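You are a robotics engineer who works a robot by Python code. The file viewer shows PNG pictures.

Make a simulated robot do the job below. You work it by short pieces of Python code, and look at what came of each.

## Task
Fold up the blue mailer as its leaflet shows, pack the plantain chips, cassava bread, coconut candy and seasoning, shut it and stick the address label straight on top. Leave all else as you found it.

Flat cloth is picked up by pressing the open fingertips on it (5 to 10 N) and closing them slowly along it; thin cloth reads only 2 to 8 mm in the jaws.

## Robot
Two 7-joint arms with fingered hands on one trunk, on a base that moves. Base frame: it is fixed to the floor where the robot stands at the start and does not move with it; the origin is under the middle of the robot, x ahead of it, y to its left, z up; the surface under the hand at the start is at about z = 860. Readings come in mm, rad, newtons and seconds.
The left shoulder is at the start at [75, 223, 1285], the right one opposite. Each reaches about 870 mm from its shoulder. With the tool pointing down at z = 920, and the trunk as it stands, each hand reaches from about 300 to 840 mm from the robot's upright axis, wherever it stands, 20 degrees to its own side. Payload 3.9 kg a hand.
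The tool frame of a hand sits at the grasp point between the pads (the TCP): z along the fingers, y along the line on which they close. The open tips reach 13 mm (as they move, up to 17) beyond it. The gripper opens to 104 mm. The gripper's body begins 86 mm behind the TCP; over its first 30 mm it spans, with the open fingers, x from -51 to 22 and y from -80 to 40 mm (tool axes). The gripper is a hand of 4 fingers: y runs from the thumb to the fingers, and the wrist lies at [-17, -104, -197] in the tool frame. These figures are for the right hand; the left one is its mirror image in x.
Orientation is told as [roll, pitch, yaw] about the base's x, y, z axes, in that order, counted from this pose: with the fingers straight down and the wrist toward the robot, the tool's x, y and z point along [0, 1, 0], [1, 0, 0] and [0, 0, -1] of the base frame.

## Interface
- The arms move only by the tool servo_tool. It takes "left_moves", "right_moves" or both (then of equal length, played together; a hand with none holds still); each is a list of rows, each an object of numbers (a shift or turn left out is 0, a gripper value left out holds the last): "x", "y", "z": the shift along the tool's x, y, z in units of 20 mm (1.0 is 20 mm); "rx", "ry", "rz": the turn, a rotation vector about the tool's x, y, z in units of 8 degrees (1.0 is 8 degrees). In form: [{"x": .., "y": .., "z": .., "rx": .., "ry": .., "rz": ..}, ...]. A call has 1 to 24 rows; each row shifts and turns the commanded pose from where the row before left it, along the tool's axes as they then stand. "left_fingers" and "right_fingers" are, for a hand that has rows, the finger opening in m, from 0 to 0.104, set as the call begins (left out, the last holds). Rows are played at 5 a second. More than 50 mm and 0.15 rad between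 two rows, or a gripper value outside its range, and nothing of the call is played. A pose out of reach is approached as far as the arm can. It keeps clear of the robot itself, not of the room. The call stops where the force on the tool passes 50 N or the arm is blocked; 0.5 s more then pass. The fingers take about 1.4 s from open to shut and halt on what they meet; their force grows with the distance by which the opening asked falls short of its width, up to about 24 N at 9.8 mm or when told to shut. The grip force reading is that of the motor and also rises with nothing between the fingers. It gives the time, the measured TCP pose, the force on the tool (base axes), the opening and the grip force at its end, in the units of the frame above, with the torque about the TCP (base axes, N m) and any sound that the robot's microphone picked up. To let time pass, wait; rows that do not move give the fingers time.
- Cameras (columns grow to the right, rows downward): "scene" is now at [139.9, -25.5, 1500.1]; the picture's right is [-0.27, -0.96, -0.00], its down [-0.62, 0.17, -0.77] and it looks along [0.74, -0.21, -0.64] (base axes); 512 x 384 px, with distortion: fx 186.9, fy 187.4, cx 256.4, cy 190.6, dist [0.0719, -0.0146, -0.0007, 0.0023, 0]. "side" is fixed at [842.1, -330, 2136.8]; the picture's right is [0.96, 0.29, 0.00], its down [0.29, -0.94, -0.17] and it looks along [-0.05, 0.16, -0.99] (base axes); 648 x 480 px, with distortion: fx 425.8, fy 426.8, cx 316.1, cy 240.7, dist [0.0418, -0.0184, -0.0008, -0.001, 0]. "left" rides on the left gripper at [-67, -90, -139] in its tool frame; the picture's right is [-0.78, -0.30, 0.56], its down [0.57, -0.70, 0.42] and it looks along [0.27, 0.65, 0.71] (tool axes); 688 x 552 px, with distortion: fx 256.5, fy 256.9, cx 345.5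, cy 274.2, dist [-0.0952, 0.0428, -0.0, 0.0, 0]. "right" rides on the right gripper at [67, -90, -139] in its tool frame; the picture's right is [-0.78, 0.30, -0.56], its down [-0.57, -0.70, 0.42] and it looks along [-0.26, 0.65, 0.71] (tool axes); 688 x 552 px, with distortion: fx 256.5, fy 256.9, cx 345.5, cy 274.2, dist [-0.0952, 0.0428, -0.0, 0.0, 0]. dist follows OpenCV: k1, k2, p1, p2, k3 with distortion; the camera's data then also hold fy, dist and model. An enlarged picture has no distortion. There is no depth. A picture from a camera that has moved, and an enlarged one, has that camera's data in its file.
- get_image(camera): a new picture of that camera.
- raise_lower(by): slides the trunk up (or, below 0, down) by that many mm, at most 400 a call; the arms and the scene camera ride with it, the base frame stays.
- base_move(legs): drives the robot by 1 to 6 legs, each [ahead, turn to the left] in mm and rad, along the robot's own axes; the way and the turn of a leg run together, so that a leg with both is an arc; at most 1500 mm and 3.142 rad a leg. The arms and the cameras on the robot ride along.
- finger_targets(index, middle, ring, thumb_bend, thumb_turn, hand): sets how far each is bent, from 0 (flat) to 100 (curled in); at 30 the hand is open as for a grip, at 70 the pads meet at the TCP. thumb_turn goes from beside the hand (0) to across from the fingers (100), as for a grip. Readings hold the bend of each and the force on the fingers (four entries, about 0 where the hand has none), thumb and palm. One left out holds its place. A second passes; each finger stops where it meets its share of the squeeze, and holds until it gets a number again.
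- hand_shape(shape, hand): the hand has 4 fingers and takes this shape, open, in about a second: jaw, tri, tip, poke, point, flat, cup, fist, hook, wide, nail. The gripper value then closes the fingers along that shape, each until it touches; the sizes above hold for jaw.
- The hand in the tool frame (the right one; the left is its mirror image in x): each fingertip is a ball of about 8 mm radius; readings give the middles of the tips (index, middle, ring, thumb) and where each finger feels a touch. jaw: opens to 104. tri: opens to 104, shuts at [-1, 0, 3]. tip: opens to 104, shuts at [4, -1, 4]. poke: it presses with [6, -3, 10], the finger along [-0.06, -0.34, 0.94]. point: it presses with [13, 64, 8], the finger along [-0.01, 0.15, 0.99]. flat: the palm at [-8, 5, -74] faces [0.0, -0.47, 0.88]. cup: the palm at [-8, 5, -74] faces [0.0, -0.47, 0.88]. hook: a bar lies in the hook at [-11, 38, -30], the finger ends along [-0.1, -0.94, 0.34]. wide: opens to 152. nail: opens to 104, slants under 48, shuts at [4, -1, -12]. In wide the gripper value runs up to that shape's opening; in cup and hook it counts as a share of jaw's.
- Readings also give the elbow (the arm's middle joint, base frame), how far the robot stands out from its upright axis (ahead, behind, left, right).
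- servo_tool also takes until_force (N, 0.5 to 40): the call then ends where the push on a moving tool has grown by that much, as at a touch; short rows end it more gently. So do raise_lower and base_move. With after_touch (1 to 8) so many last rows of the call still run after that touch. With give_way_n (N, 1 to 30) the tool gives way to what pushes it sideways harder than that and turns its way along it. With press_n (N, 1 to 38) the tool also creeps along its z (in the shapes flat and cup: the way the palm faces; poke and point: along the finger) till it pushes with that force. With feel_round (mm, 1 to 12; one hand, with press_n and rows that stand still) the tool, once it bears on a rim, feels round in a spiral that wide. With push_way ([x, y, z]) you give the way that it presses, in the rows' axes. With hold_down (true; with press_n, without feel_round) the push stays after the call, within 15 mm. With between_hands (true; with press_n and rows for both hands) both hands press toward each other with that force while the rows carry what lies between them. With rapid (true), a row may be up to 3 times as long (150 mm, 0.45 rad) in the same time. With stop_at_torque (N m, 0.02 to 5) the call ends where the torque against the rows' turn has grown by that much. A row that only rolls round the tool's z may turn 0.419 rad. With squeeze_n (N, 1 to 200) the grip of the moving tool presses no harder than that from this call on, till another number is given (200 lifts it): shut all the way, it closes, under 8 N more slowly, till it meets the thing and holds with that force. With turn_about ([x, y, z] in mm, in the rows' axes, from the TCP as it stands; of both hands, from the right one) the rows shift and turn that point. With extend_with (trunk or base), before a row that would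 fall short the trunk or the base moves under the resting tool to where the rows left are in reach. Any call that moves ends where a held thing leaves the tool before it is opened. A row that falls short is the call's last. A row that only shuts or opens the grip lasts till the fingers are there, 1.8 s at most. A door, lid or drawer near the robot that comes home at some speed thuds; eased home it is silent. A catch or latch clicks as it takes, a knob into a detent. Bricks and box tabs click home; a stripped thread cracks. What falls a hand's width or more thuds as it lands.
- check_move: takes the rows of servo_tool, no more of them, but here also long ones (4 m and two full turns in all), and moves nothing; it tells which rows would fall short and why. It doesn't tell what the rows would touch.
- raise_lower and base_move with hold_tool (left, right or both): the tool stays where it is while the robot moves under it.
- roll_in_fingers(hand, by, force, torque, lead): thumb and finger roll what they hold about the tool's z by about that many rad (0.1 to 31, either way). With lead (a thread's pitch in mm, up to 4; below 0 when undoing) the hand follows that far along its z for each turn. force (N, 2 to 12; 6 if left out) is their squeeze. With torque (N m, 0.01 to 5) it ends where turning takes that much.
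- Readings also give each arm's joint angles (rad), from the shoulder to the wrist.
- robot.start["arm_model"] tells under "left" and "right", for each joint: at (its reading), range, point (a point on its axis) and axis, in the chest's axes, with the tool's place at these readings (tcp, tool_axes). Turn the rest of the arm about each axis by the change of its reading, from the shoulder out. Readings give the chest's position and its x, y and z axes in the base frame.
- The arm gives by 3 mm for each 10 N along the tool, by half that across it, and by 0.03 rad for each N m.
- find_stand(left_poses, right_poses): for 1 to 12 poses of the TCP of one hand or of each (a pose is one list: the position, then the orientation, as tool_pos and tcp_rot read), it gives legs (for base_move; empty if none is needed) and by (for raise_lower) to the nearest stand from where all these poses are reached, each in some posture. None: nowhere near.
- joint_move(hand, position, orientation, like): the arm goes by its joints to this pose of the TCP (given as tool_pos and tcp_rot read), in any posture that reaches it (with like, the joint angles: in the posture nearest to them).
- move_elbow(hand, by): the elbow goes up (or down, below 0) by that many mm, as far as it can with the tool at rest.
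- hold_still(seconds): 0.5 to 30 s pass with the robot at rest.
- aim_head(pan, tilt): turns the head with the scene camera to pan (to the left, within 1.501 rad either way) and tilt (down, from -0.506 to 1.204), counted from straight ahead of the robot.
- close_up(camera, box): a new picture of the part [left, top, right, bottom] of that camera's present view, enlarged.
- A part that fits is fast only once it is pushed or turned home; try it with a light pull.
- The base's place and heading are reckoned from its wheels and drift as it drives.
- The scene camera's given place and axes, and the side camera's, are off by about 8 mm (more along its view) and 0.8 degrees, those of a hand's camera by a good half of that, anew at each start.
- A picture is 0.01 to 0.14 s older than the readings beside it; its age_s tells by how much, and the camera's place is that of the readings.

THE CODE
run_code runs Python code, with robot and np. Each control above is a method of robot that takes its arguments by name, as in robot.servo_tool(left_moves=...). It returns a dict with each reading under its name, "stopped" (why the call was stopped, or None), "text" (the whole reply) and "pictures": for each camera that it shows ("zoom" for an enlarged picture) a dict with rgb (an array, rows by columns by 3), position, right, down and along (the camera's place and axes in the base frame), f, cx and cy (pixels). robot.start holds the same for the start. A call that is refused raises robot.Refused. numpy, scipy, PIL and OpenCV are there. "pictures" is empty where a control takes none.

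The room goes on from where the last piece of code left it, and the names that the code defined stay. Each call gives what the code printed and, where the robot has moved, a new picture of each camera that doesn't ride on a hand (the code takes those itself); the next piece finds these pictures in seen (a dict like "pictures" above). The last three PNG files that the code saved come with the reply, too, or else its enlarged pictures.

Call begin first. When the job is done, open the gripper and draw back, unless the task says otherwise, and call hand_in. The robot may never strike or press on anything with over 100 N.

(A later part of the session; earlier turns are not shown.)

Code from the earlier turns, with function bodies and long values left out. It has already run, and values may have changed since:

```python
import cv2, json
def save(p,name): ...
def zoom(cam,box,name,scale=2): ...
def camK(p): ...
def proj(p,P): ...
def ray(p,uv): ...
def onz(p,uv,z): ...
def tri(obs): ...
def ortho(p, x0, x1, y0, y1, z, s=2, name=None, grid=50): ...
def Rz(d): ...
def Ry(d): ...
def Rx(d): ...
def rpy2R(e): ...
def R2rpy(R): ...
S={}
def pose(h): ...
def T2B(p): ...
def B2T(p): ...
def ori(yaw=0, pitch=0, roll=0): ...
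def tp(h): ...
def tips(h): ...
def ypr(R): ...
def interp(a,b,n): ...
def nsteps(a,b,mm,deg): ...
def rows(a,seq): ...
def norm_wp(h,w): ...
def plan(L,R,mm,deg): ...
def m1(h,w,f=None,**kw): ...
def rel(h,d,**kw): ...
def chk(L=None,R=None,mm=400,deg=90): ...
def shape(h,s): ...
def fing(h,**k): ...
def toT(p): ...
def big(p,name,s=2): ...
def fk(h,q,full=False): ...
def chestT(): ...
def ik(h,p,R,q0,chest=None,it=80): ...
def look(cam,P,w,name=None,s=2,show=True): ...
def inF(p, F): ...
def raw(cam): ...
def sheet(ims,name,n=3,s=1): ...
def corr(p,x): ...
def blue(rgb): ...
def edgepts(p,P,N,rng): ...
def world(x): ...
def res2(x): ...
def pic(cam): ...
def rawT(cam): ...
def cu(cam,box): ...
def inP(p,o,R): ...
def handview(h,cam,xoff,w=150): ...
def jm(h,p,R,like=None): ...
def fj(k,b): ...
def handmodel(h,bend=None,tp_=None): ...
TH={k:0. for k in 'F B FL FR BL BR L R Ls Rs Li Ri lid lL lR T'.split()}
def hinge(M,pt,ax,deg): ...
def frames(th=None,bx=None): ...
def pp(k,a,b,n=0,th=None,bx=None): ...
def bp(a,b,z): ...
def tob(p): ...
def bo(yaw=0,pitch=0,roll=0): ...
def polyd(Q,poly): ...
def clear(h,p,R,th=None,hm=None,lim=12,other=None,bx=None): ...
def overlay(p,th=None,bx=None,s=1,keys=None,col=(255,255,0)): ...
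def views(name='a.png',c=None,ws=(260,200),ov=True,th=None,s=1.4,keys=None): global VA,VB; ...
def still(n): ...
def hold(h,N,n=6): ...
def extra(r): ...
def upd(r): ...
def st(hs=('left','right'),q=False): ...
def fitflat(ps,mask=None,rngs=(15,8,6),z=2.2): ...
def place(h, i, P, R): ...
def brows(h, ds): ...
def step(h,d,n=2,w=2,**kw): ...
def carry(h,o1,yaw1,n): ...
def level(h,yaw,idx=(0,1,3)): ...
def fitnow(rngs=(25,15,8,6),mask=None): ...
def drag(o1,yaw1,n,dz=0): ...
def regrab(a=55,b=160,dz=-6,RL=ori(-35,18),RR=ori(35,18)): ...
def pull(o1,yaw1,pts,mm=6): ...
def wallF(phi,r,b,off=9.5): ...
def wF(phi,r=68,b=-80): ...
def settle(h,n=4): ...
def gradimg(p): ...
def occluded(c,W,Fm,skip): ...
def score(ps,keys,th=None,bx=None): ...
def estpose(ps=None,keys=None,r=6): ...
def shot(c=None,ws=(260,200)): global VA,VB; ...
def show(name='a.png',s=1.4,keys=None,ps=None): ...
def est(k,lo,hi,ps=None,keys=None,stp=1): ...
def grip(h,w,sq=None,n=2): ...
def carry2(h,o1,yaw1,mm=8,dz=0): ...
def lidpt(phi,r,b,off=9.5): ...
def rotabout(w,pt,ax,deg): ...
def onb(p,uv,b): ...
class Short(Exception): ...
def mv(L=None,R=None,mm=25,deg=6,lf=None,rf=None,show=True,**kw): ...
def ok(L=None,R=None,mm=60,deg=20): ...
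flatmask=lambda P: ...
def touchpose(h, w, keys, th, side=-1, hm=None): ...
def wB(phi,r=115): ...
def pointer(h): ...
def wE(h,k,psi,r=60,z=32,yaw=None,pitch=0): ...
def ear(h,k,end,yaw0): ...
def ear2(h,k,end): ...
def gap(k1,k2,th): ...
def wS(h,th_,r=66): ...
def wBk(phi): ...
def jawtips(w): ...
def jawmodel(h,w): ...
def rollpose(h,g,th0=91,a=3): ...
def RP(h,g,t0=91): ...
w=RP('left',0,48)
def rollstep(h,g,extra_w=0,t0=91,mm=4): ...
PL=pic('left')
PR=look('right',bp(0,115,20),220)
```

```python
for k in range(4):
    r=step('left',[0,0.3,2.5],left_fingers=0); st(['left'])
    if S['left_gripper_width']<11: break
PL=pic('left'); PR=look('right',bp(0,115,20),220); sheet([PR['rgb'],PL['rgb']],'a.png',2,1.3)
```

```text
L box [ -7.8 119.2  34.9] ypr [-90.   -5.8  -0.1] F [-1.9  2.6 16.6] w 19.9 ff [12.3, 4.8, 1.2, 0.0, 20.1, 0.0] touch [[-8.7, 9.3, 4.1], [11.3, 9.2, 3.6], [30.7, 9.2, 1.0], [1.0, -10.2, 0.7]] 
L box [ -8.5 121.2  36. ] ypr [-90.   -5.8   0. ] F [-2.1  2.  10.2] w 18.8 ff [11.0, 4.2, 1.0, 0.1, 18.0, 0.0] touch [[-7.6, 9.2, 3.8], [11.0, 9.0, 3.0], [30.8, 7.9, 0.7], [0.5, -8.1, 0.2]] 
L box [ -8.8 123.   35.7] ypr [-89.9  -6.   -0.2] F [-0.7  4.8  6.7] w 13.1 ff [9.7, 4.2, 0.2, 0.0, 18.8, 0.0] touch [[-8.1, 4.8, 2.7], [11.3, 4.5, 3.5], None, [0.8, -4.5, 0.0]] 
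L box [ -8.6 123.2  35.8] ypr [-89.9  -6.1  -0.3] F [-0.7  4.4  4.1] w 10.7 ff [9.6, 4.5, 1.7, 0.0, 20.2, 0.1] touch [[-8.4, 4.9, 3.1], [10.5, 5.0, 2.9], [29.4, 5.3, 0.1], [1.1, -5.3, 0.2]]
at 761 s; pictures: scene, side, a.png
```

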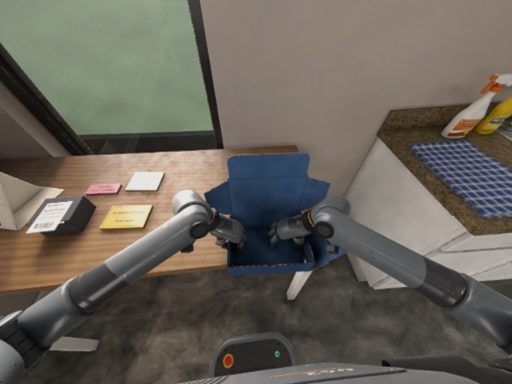

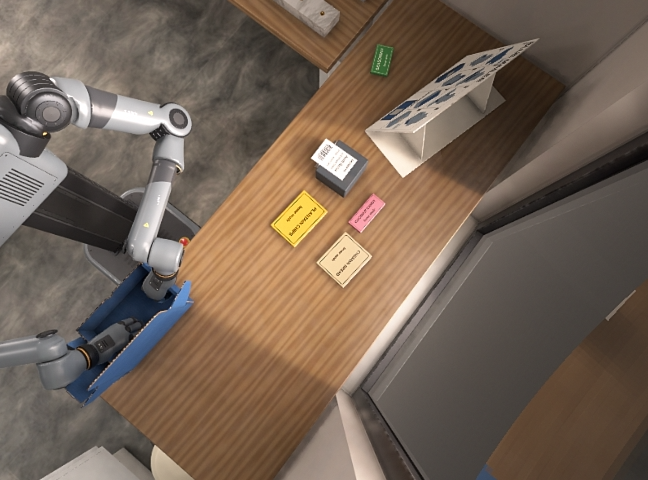

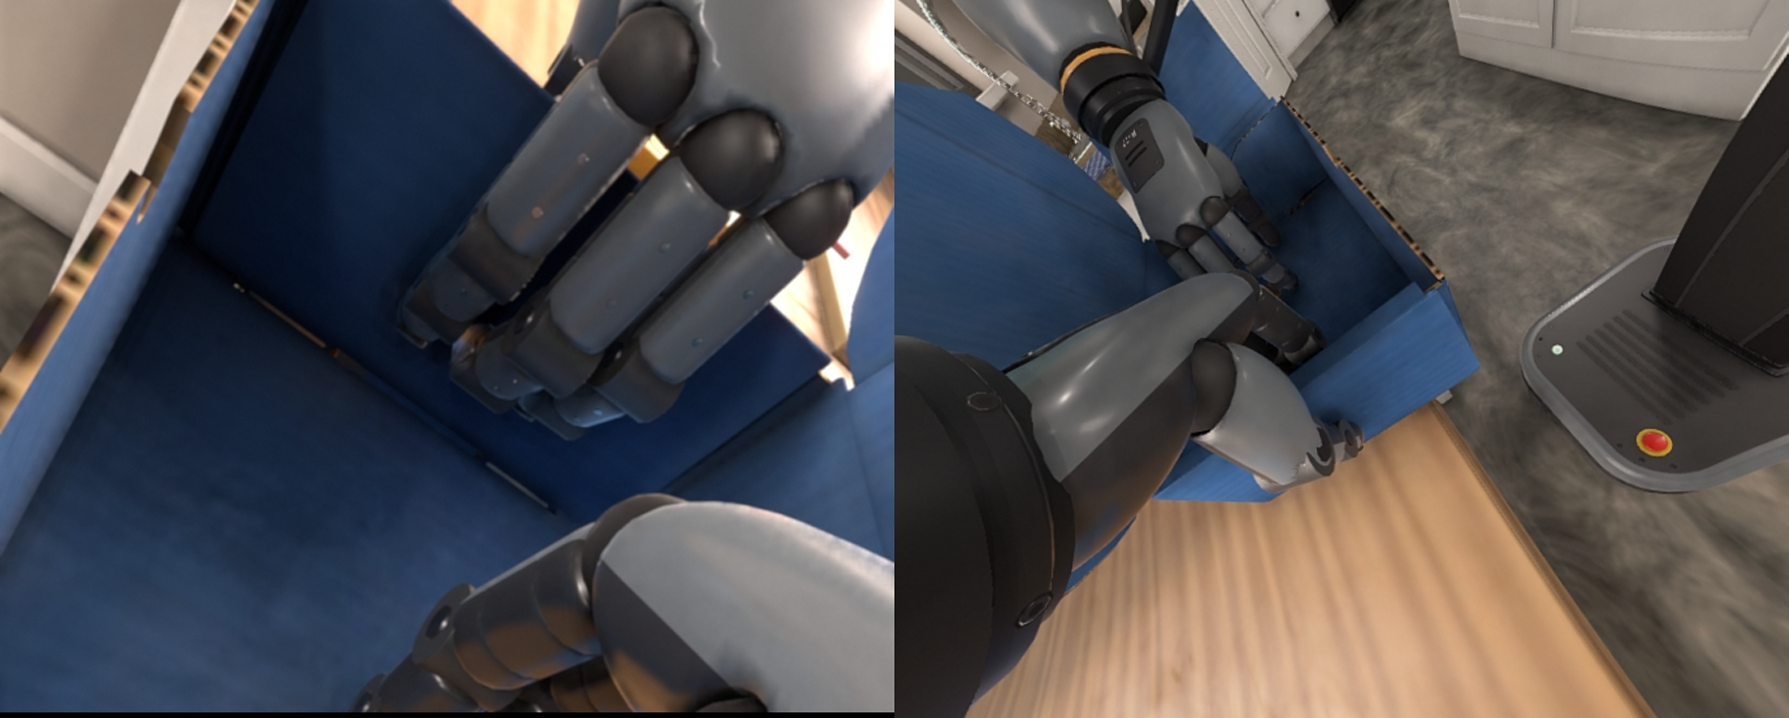

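```python
for d in([0,1.5,1.5],[0,1,1.5],[0,0,1.5]):
    r=step('left',d,left_fingers=0); st(['left']); print([k for k in r if k not in robot.start])
PL=pic('left'); PR=look('right',bp(-20,115,5),130); sheet([PR['rgb'],PL['rgb']],'a.png',2,1.3)
```

```text
L box [ -7.5 123.3  36.8] ypr [-89.9  -6.1  -0.2] F [-0.2  3.1  0.3] w 10.0 ff [9.5, 5.1, 2.0, 0.0, 19.1, 0.0] touch [[-7.4, 4.3, 2.9], [11.2, 4.8, 2.3], [30.6, 4.6, 0.4], [1.2, -5.0, 1.2]] 
['left_mean force', 'left_touch', 'right_mean force', 'right_still pressing with', 'right_touch', "left joints allow a turn about the tool's z of"]
L box [ -8.2 123.   38.2] ypr [-89.9  -6.1  -0.2] F [ 1.7  1.1 -0.6] w 10.0 ff [9.8, 5.9, 1.8, 0.0, 18.0, 0.1] touch [[-8.1, 5.2, 2.7], [11.6, 5.0, 3.0], [30.1, 4.8, 0.0], [0.8, -3.7, 0.8]] 
['left_mean force', 'left_touch', 'right_mean force', 'right_still pressing with', 'right_touch', "left joints allow a turn about the tool's z of"]
L box [ -7.7 123.6  42.3] ypr [-89.9  -6.1  -0.2] F [ 0.3  1.  -0.6] w 9.7 ff [8.6, 5.4, 2.4, 0.0, 17.6, 0.0] touch [[-8.0, 5.7, 3.6], [10.0, 5.5, 3.4], [30.4, 5.0, 0.8], [0.7, -5.0, 2.2]] 
['left_mean force', 'left_touch', 'right_mean force', 'right_still pressing with', 'right_touch', "left joints allow a turn about the tool's z of"]
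at 766 s; pictures: scene, side, a.png
```

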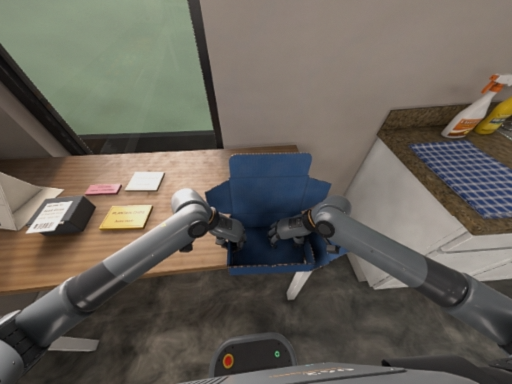

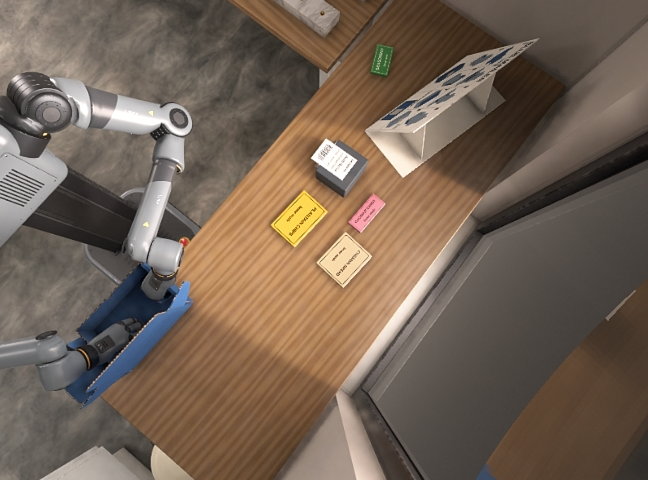

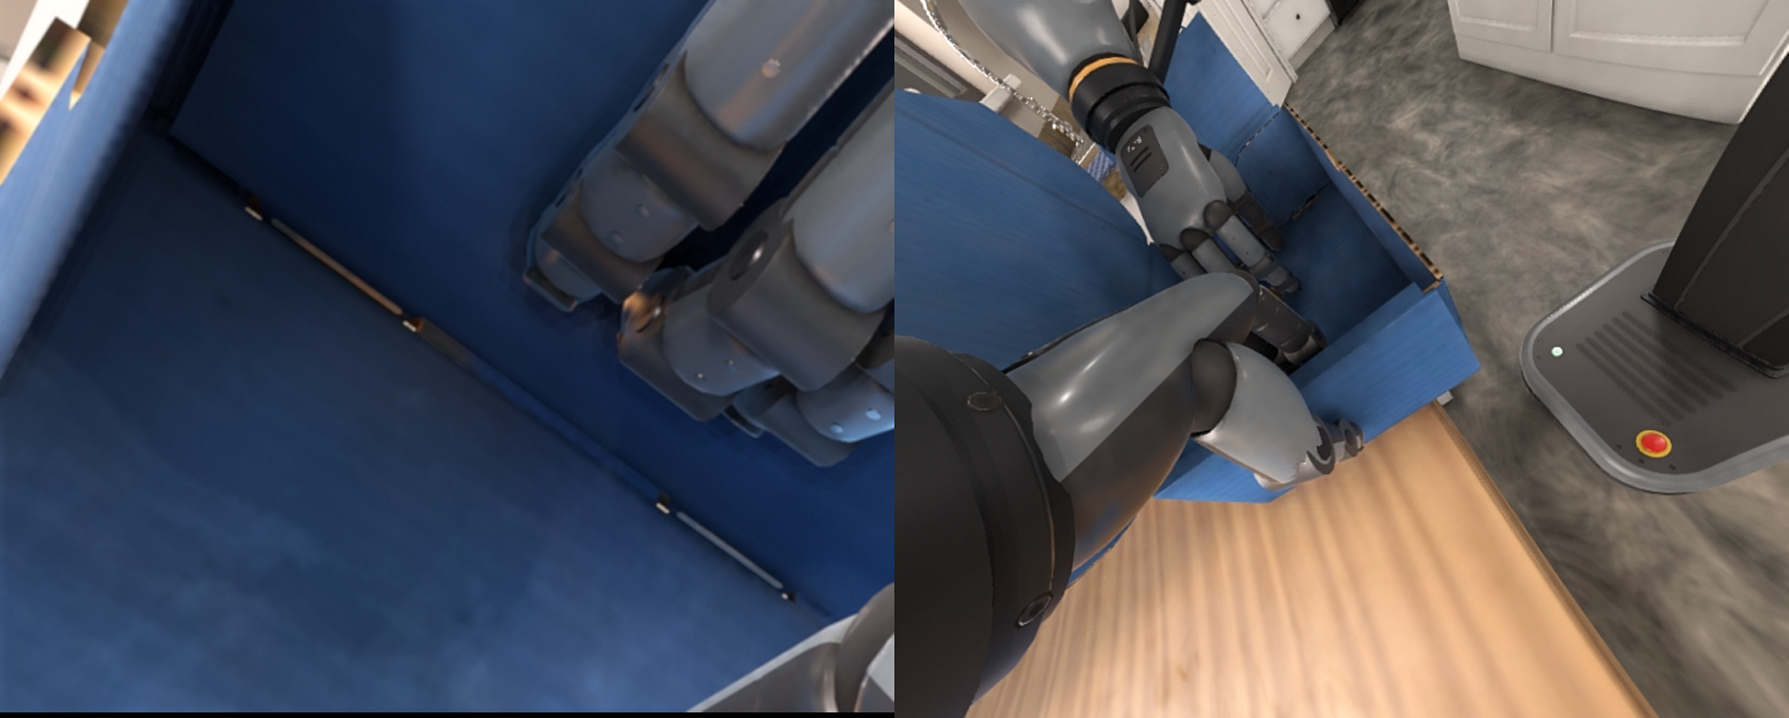

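```python
LOG=[]
def extra(r):
    LOG.append(r['text'])
    ls=[l for l in r['text'].split('\n') if (not any(l.startswith(k) for k in('t:','left_','right_','trunk travel','robot x','stands out','chest ','head pan')) and 'joints allow' not in l) or any(w in l for w in('click','sound','thud','crack'))]
    ls=[l.replace('the force on the tool changed by as much as was asked; the commanded pose now lies on the row\'s line, as far along as the tool got','touch') for l in ls if l.strip()]
    if ls: print('  >>',' | '.join(ls))
for d in([0,0,-5],[0,0,-4],[0,0,-3],[0,0,5]):
    r=step('left',d,left_fingers=0); st(['left'])
P1=look('right',bp(-20,115,5),130)
grip('left',14); grip('left',20)
P2=look('right',bp(-20,115,5),130); sheet([P1['rgb'],P2['rgb']],'a.png',2,1.3)
```

```text
L box [ -9.1 121.7  37.9] ypr [-90.   -6.   -0.2] F [-0.1 -0.8  0. ] w 9.7 ff [9.2, 5.9, 3.3, 0.0, 17.7, 0.1] touch [[-8.3, 5.0, 2.7], [11.0, 4.7, 2.7], [29.7, 5.1, 1.0], [0.9, -4.7, 1.3]] 
L box [ -8.2 124.2  35.9] ypr [-90.2  -5.8   0.1] F [-0.6  1.3  6.6] w 10.1 ff [9.8, 6.2, 3.4, 0.0, 19.8, 0.0] touch [[-7.9, 5.8, 2.6], [10.5, 4.7, 3.2], [30.4, 3.9, 0.9], [1.6, -5.2, 1.2]] 
L box [ -8.2 123.9  35.5] ypr [-90.2  -5.8   0.2] F [-1.3  1.8 11.1] w 10.2 ff [10.0, 6.8, 3.5, 0.0, 21.6, 0.0] touch [[-8.0, 4.5, 3.4], [11.7, 4.2, 2.5], [29.6, 4.5, 0.3], [1.6, -5.2, 0.8]] 
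L box [ -8.2 124.   36. ] ypr [-90.1  -6.   -0.2] F [-0.   0.5  3.3] w 10.1 ff [9.8, 6.7, 3.6, 0.0, 20.5, 0.0] touch [[-8.0, 4.4, 2.8], [11.2, 4.1, 1.9], [30.1, 4.1, 0.3], [0.6, -5.6, 1.4]] 
L box [ -8.7 124.1  34. ] ypr [-90.   -6.   -0.1] F [ 0.9  0.1 -0.1] w 14.5 ff [0.0, 0.0, 0.1, 0.0, 0.0, 0.0]  
L box [ -8.6 124.3  33.9] ypr [-90.   -6.   -0.1] F [ 0.6  0.1 -0.2] w 20.0 ff [0.0, 0.1, 0.0, 0.1, 0.0, 0.0]
at 776 s; pictures: scene, side, a.png
```

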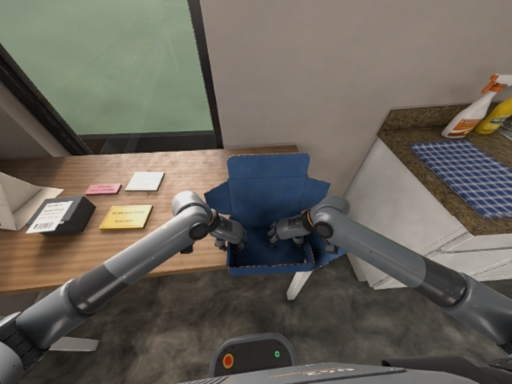

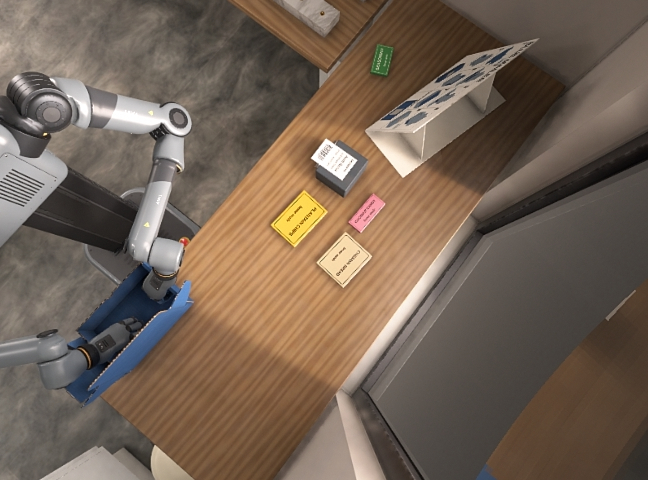

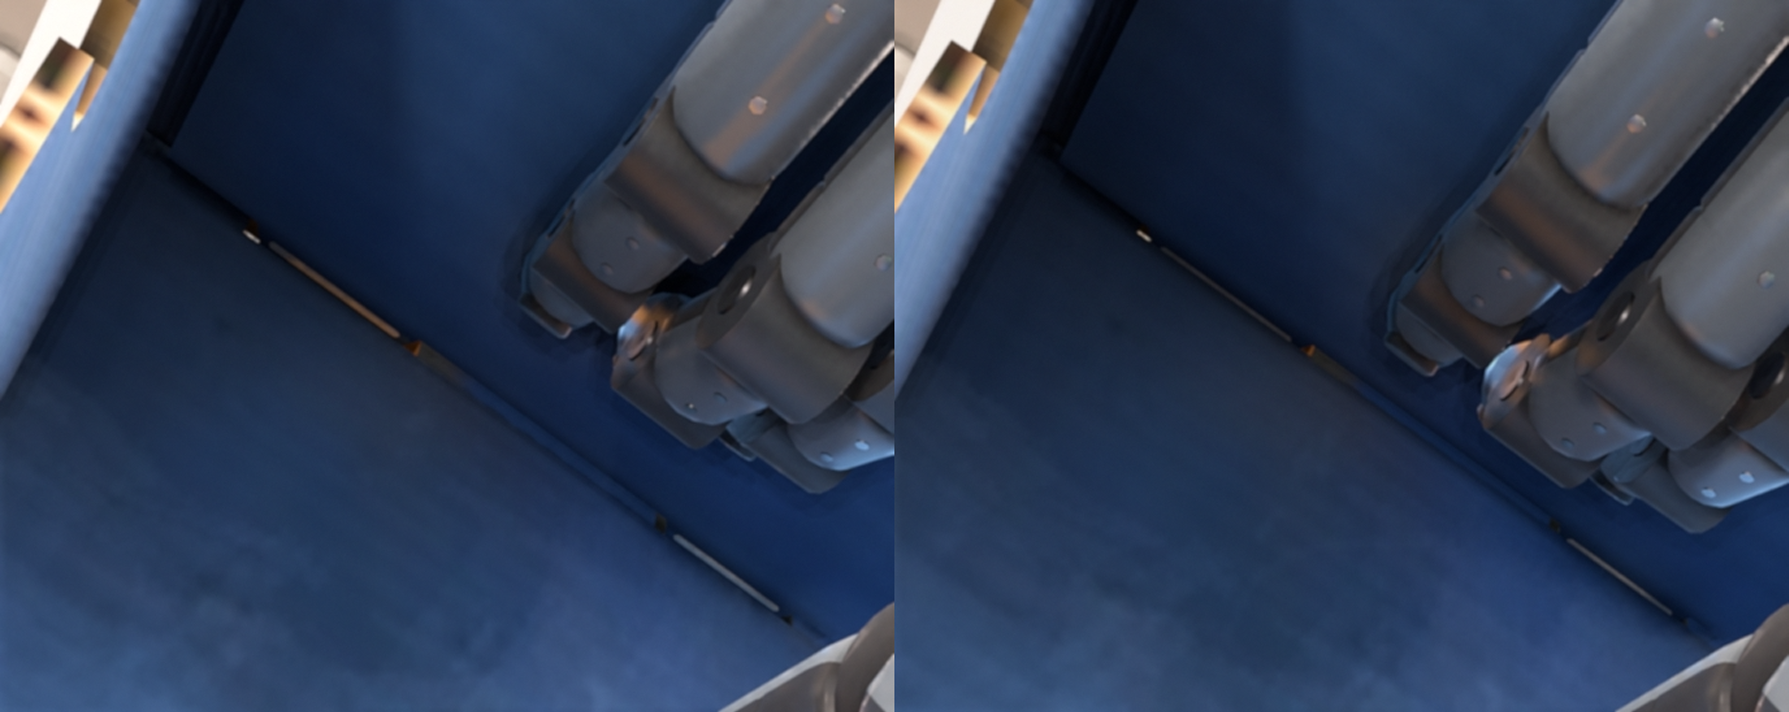

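```python
grip('left',45); mv(L=[(tp('left')[0]+[0,0,85],bo(-90,0)),(bp(-10,230,150),bo(-85,0))],mm=15)
TH.update(L=90,Ls=90,Li=90)
shot(bp(0,60,50),(140,140)); est('B',76,92,keys=['B','lid','lR','T'],stp=.5,ps=[look('scene',bp(80,0,150),260)]); est('F',80,95,keys=['F'],stp=.5)
P1=look('right',bp(0,118,5),110); P2=look('scene',bp(0,120,30),70); P3=look('side',bp(0,120,50),80)
sheet([overlay(P1,s=1.3*648/688),cv2.resize(P1['rgb'],None,fx=1.22,fy=1.22),cv2.resize(P2['rgb'],None,fx=1.6,fy=1.6),overlay(P3,s=1.3)],'a.png',2)
```

```text
L box [ -8.7 124.4  33.9] ypr [-90.   -6.   -0.1] F [-1.   0.1 -0.3] w 44.5 ff [0.0, 0.0, 0.0, 0.1, 0.0, 0.0]  
L box [ -8.9 229.2 149.3] ypr [-85.   -0.3   0.1] F [ 0.2  0.1 -0.7] w 44.5 ff [0.0, 0.1, 0.0, 0.1, 0.0, 0.1]  
B [(85.5, 0.436), (77.5, 0.229), (92.0, 0.152)] med 0.212
F [(86.0, 0.476), (83.0, 0.393), (88.5, 0.382)] med 0.293
at 781 s; pictures: scene, side, a.png
```

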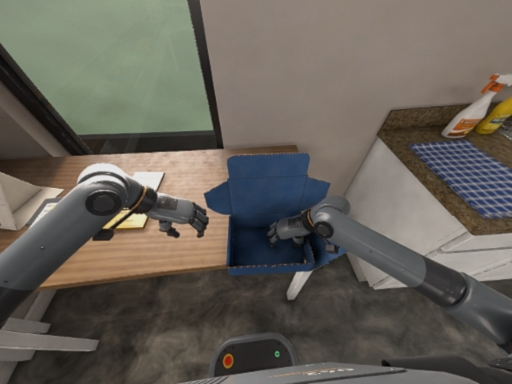

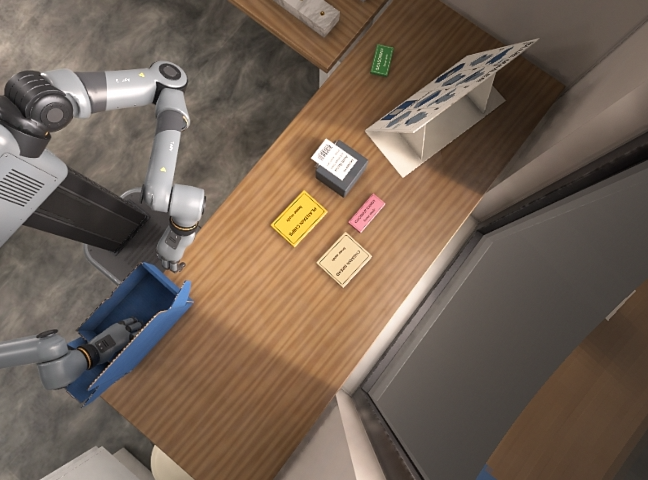

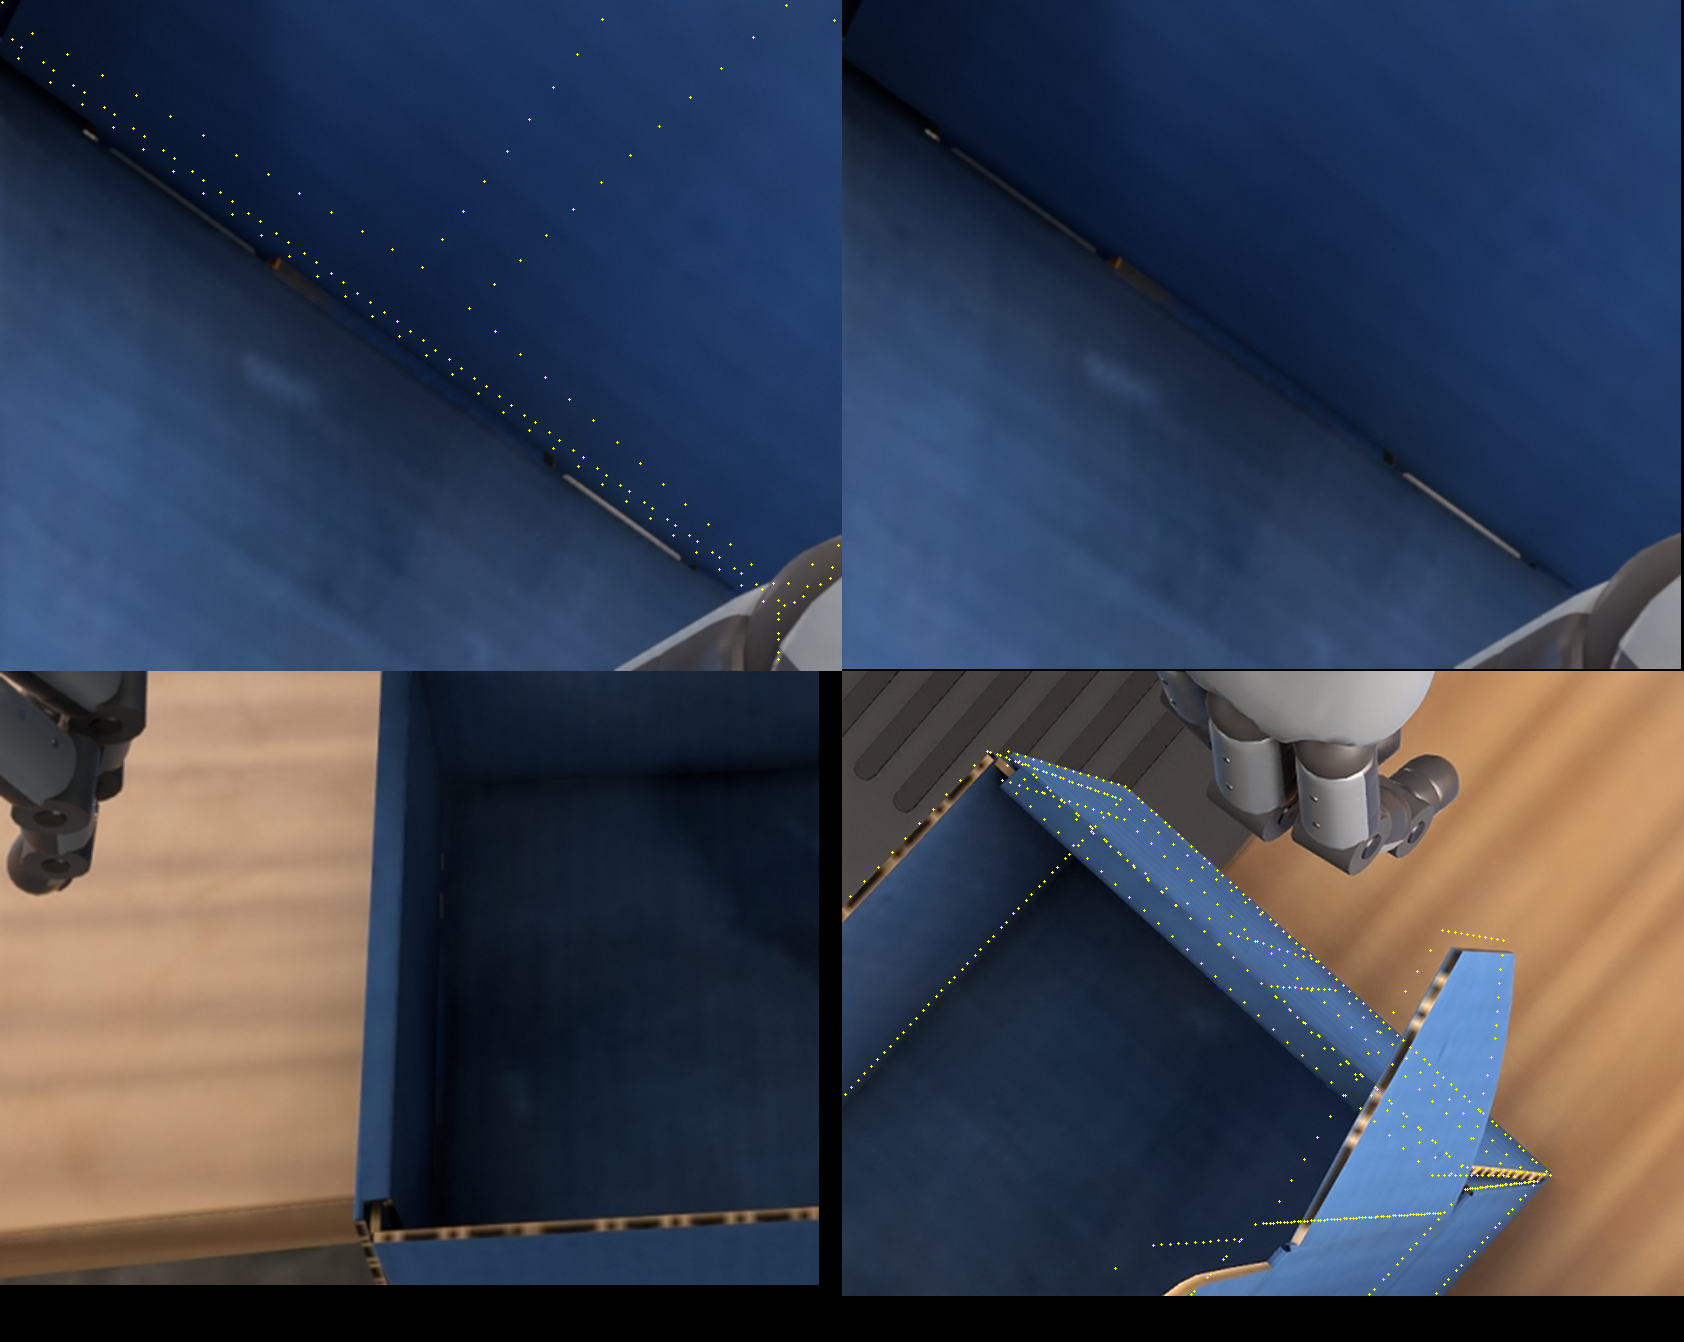

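```python
shape('left','flat'); settle('left')
Rp=bo(-90,22); w=place('left',1,bp(5,100,97),Rp); print(clear('left',*w,other=True,lim=25))
mv(L=[(w[0]+[0,0,40],Rp),w],mm=15)
mv(L=(w[0]+[0,0,-20],Rp),mm=2,until_force=3)
r=upd(robot.servo_tool(left_moves=still(10),press_n=14)); extra(r); st(['left'])
P1=look('right',bp(0,118,5),110)
step('left',[0,0,30],n=3); P2=look('right',bp(0,118,5),110); sheet([P1['rgb'],P2['rgb']],'a.png',2,1.3)
```

```text
FL:idx2 7, BL:ring3 13, L:idx2 -1, Ls:idx2 -1, Li:idx3 1
L box [ -6.9 187.5  41.5] ypr [-89.7  22.1  -0.3] F [-0.4  0.  -0.1] w 0.0 ff [0.0, 0.1, 0.0, 0.0, 0.1, 0.0]  
  >> heard: click, click | stopped in row 9 (left hand): touch
L box [ -5.  189.2  30.2] ypr [-89.8  22.3  -0.2] F [-0.2 -0.4  1.4] w 0.0 ff [1.6, 0.0, 0.8, 0.0, 0.0, 0.0] touch [[-15.2, 85.4, -27.4], None, [37.8, 85.4, -26.8], None] 
L box [ -5.1 188.2  26.7] ypr [-90.   23.6   0.3] F [ 1.3 -4.9 13.9] w 96.1 ff [8.6, 1.3, 4.7, 0.0, 0.0, 0.1] touch [[-16.4, 85.9, -28.6], [10.7, 85.7, -29.6], [38.2, 86.4, -29.3], None]
at 791 s; pictures: scene, side, a.png
```

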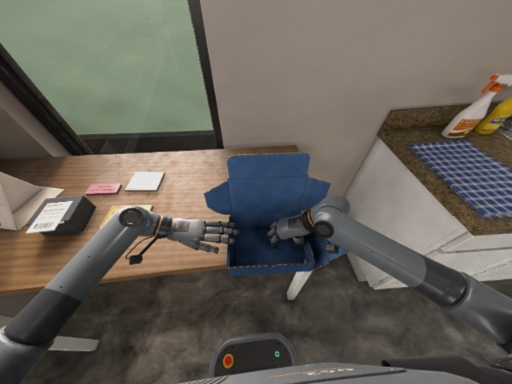

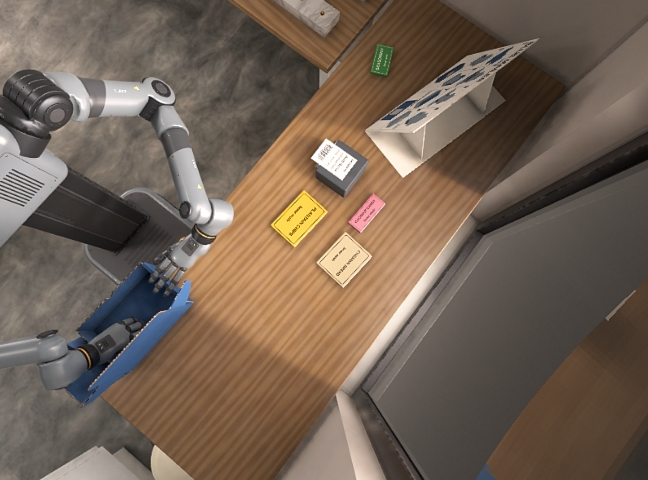

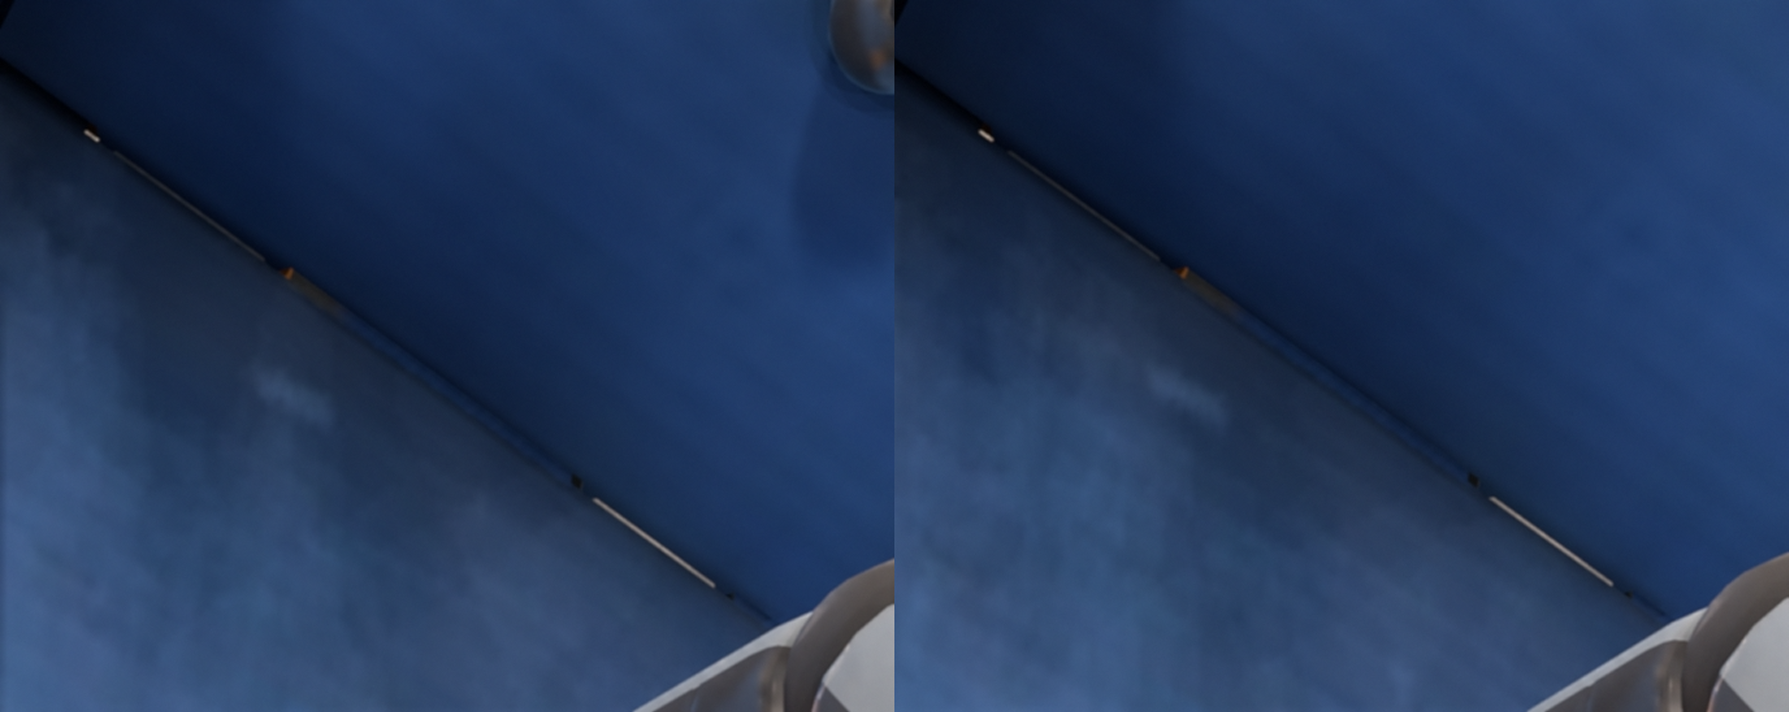

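```python
mv(L=(bp(-10,220,150),bo(-85,0)),show=False); shape('left','jaw'); grip('left',50)
rel('right',[0,0,165],show=False); mv(R=[(bp(-10,-240,185),bo(85,15)),(bp(-10,-285,165),bo(88,35))],rf=60,show=False)
mv(L=[(bp(2,62,130),bo(-80,0)),(bp(2,62,20),bo(-80,0))],mm=18,show=False); hold('left',15,8)
TH.update(B=85.5,F=86)
shot(bp(0,-30,60),(220,220)); est('R',45,75); estpose(keys=['L','F','floor','R','Ri']); est('B',76,92,keys=['B','lid','lR','T'],stp=.5); est('BR',75,100); est('FR',75,100); est('lR',-15,15,ps=[VA,VB,pic('right')]); print([(t,gap('Ri','lR',{'R':t})) for t in (66,70,74,80,90)])
for g,t0 in [(0,50),(0,70),(0,91),(45,91),(85,91),(125,91),(155,91),(180,90)]:
    w,op,pt,th=rollpose('right',g,t0); q=ik('right',*w,S['right_joint angles']); print(g,t0,round(op),round(pt),clear('right',*w,th=th,hm=jawmodel('right',op),other=True,lim=9),round(q[3],2),(w[0]+w[1]@[-17,-104,-197]).round())
show()
```

```text
L box [ -8.9 222.4 152. ] ypr [-85.3  -0.3  -0. ] F [ 0.3  0.5 -0.6] w 49.6 ff [0.0, 0.0, 0.0, 0.1, 0.1, 0.1]  
L box [ 1.9 62.8 16.1] ypr [-79.9   0.1   0.2] F [-1.   2.6 17.1] w 49.3 ff [4.8, 1.7, 0.0, 0.1, 10.9, 0.1] touch [[-13.7, 34.1, 12.4], [9.7, 32.1, 12.1], None, [-3.2, -39.0, 13.0]] 
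R [(59.0, 0.455), (74.0, 0.226), (65.0, 0.209)] med 0.208
pose [45.88, 244.34, -2.86] 0.465
B [(86.0, 0.344), (76.0, 0.339), (79.0, 0.272)] med 0.241
BR [(88.0, 0.496), (98.0, 0.295)] med 0.287
FR [(89.0, 0.462)] med 0.274
lR [(3.0, 0.292), (-5.0, 0.271)] med 0.229
[(66, np.float64(11.7)), (70, np.float64(9.2)), (74, np.float64(8.2)), (80, np.float64(7.7)), (90, np.float64(8.0))]
0 50 60 55 Ri:mid2 -5 0.13 [  31. -234.  111.]
0 70 60 55 Ri:mid3 1 0.23 [  33. -190.  141.]
0 91 60 55 Ri:idx3 1 0.34 [  36. -135.  154.]
45 91 60 33 Ri:idx3 1 0.47 [ 39. -68. 232.]
85 91 60 14 FR:th3 7, R:th3 -1, Rs:th3 -1, Ri:idx3 1 0.31 [ 43.  -1. 264.]
125 91 55 -4 FR:th3 1, R:th3 0, Rs:th2 6, Ri:mid3 1 0.25 [ 45.  55. 268.]
155 91 35 -13 FR:th3 1, BR:th3 8, R:th3 -0, Rs:th2 4, Ri:mid3 1 0.26 [ 47.  78. 259.]
180 90 9 -4 FR:th3 2, BR:ring3 6, R:th3 0, Ri:mid3 1 0.33 [ 44.  32. 235.]
at 807 s; pictures: scene, side, a.png
```

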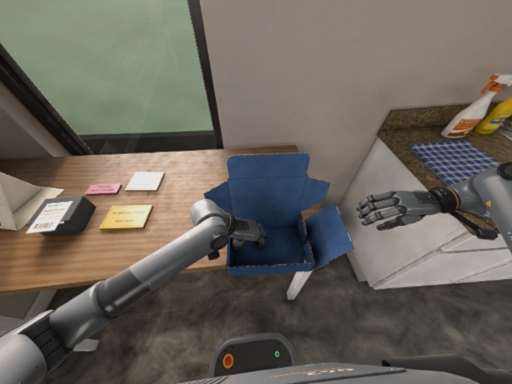

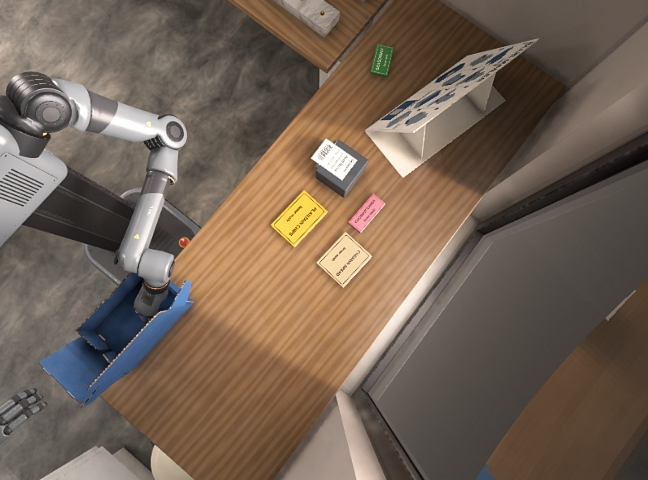

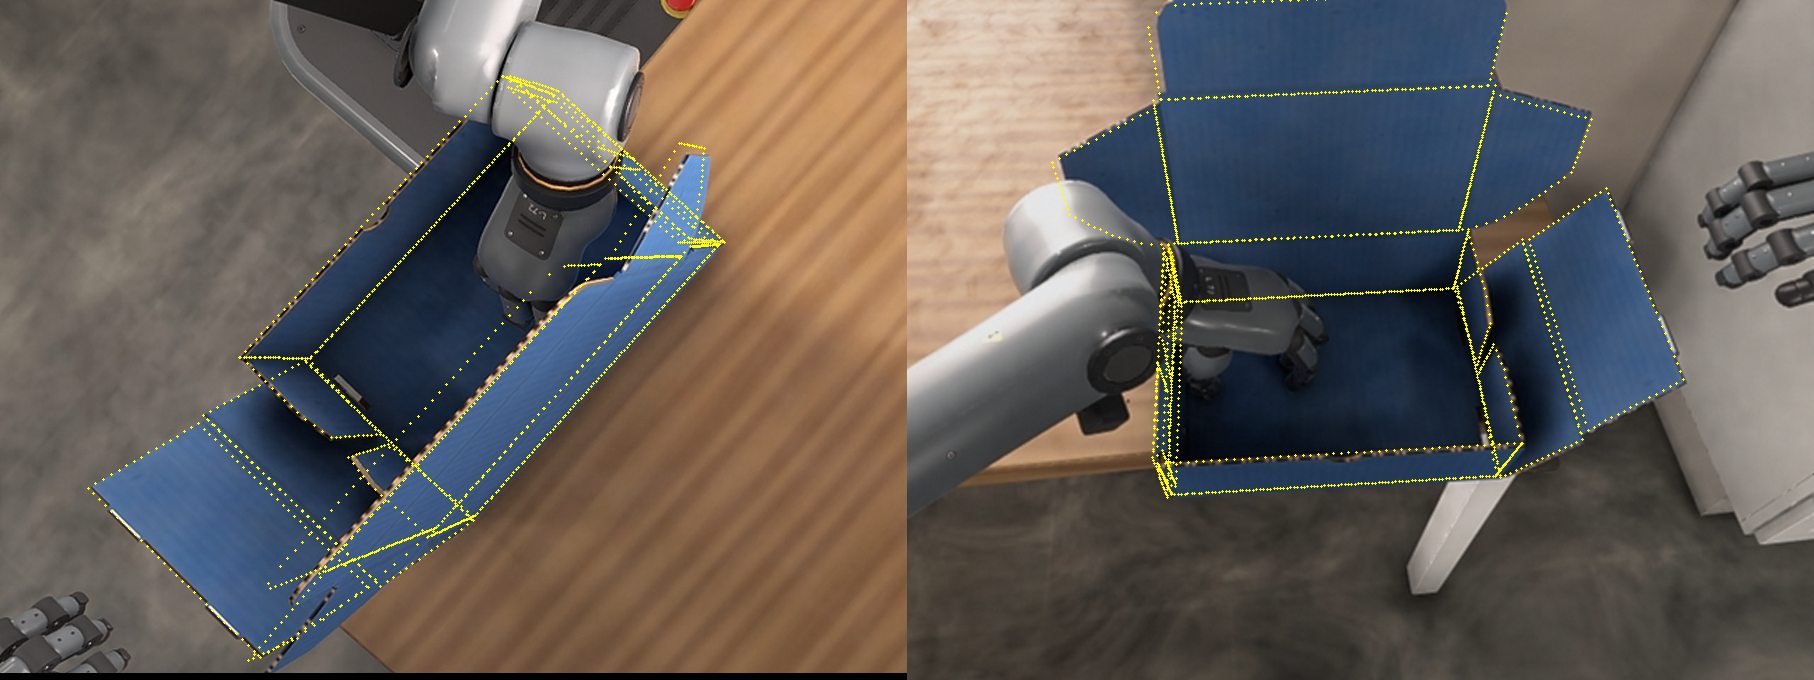

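```python
TH.update(B=84.5,lR=0)
def RP2(t0):
    w=RP('right',0,t0); R=bo(np.interp(t0,[55,85],[78,90]),np.interp(t0,[55,85],[50,55])); t=jawtips(60)[1]; return (w[0]+w[1]@t-R@t,R)
w=RP2(50); path=[(w[0]+[0,-25,30],w[1]),(w[0]+[0,-15,-3],w[1]),w]
print([clear('right',*x,lim=20) for x in interp(tp('right'),path[0],3)+path])
ok(R=path+[RP2(t) for t in (65,75,85,91)]+[RP('right',g) for g in (30,60,80)])
mv(R=path,rf=60,mm=15,squeeze_n=200)
mv(R=[RP2(t) for t in (58,66,75,85,91)],mm=7)
for gs in((10,20,30),(40,50,60),(70,78)):
    mv(R=[RP('right',g) for g in gs],mm=5)
TH.update(R=91,Rs=39,Ri=39); shot(bp(0,-60,60),(180,180)); PL=pic('left'); PR=pic('right'); show(ps=[VA,VB,PL,PR],s=1.3)
```

```text
['', '', '', '', '', 'Ri:mid2 20']
CHK every row is in reach | right fingertips at the last pose, as now bent (base frame): [[331.0, -532.0, 970.0], [350.0, -540.0, 970.0], [370.0, -549.0, 974.0], [310.0, -603.0, 949.0]]
R box [ -11.4 -256.9   85.6] ypr [77.6 50.   0.6] F [-0.7  0.1  0.5] w 60.2 ff [0.0, 0.0, 0.1, 0.0, 0.0, 0.0]  
R box [  -8.7 -157.9  126.7] ypr [90.1 55.1 -0.2] F [ 0.8 -0.9 -0.3] w 61.1 ff [0.5, 0.0, 0.0, 0.0, 0.0, 0.1] touch [[5.6, 41.4, 12.1], None, None, None] 
R box [  -6.4 -130.7  128.5] ypr [89.6 40.5  0.3] F [-0.2 -1.6  0.4] w 61.0 ff [1.9, 0.0, 0.0, 0.0, 0.0, 0.0] touch [[7.5, 39.7, 11.8], None, None, None] 
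R box [  -8.8 -108.3  115.5] ypr [90.3 25.8 -0.3] F [ 1.4 -2.   2. ] w 61.5 ff [0.9, 1.1, 0.1, 0.0, 0.0, 0.0] touch [[15.0, 41.4, 12.2], [-9.7, 37.1, 13.4], None, None] 
R box [ -7.9 -97.6 103.6] ypr [89.8 17.4 -0.1] F [-0.5 -1.   2.2] w 61.6 ff [0.1, 1.9, 0.1, 0.1, 0.3, 0.0] touch [None, [-11.1, 36.8, 12.9], None, [0.1, -32.8, 9.0]]
at 819 s; pictures: scene, side, a.png
```

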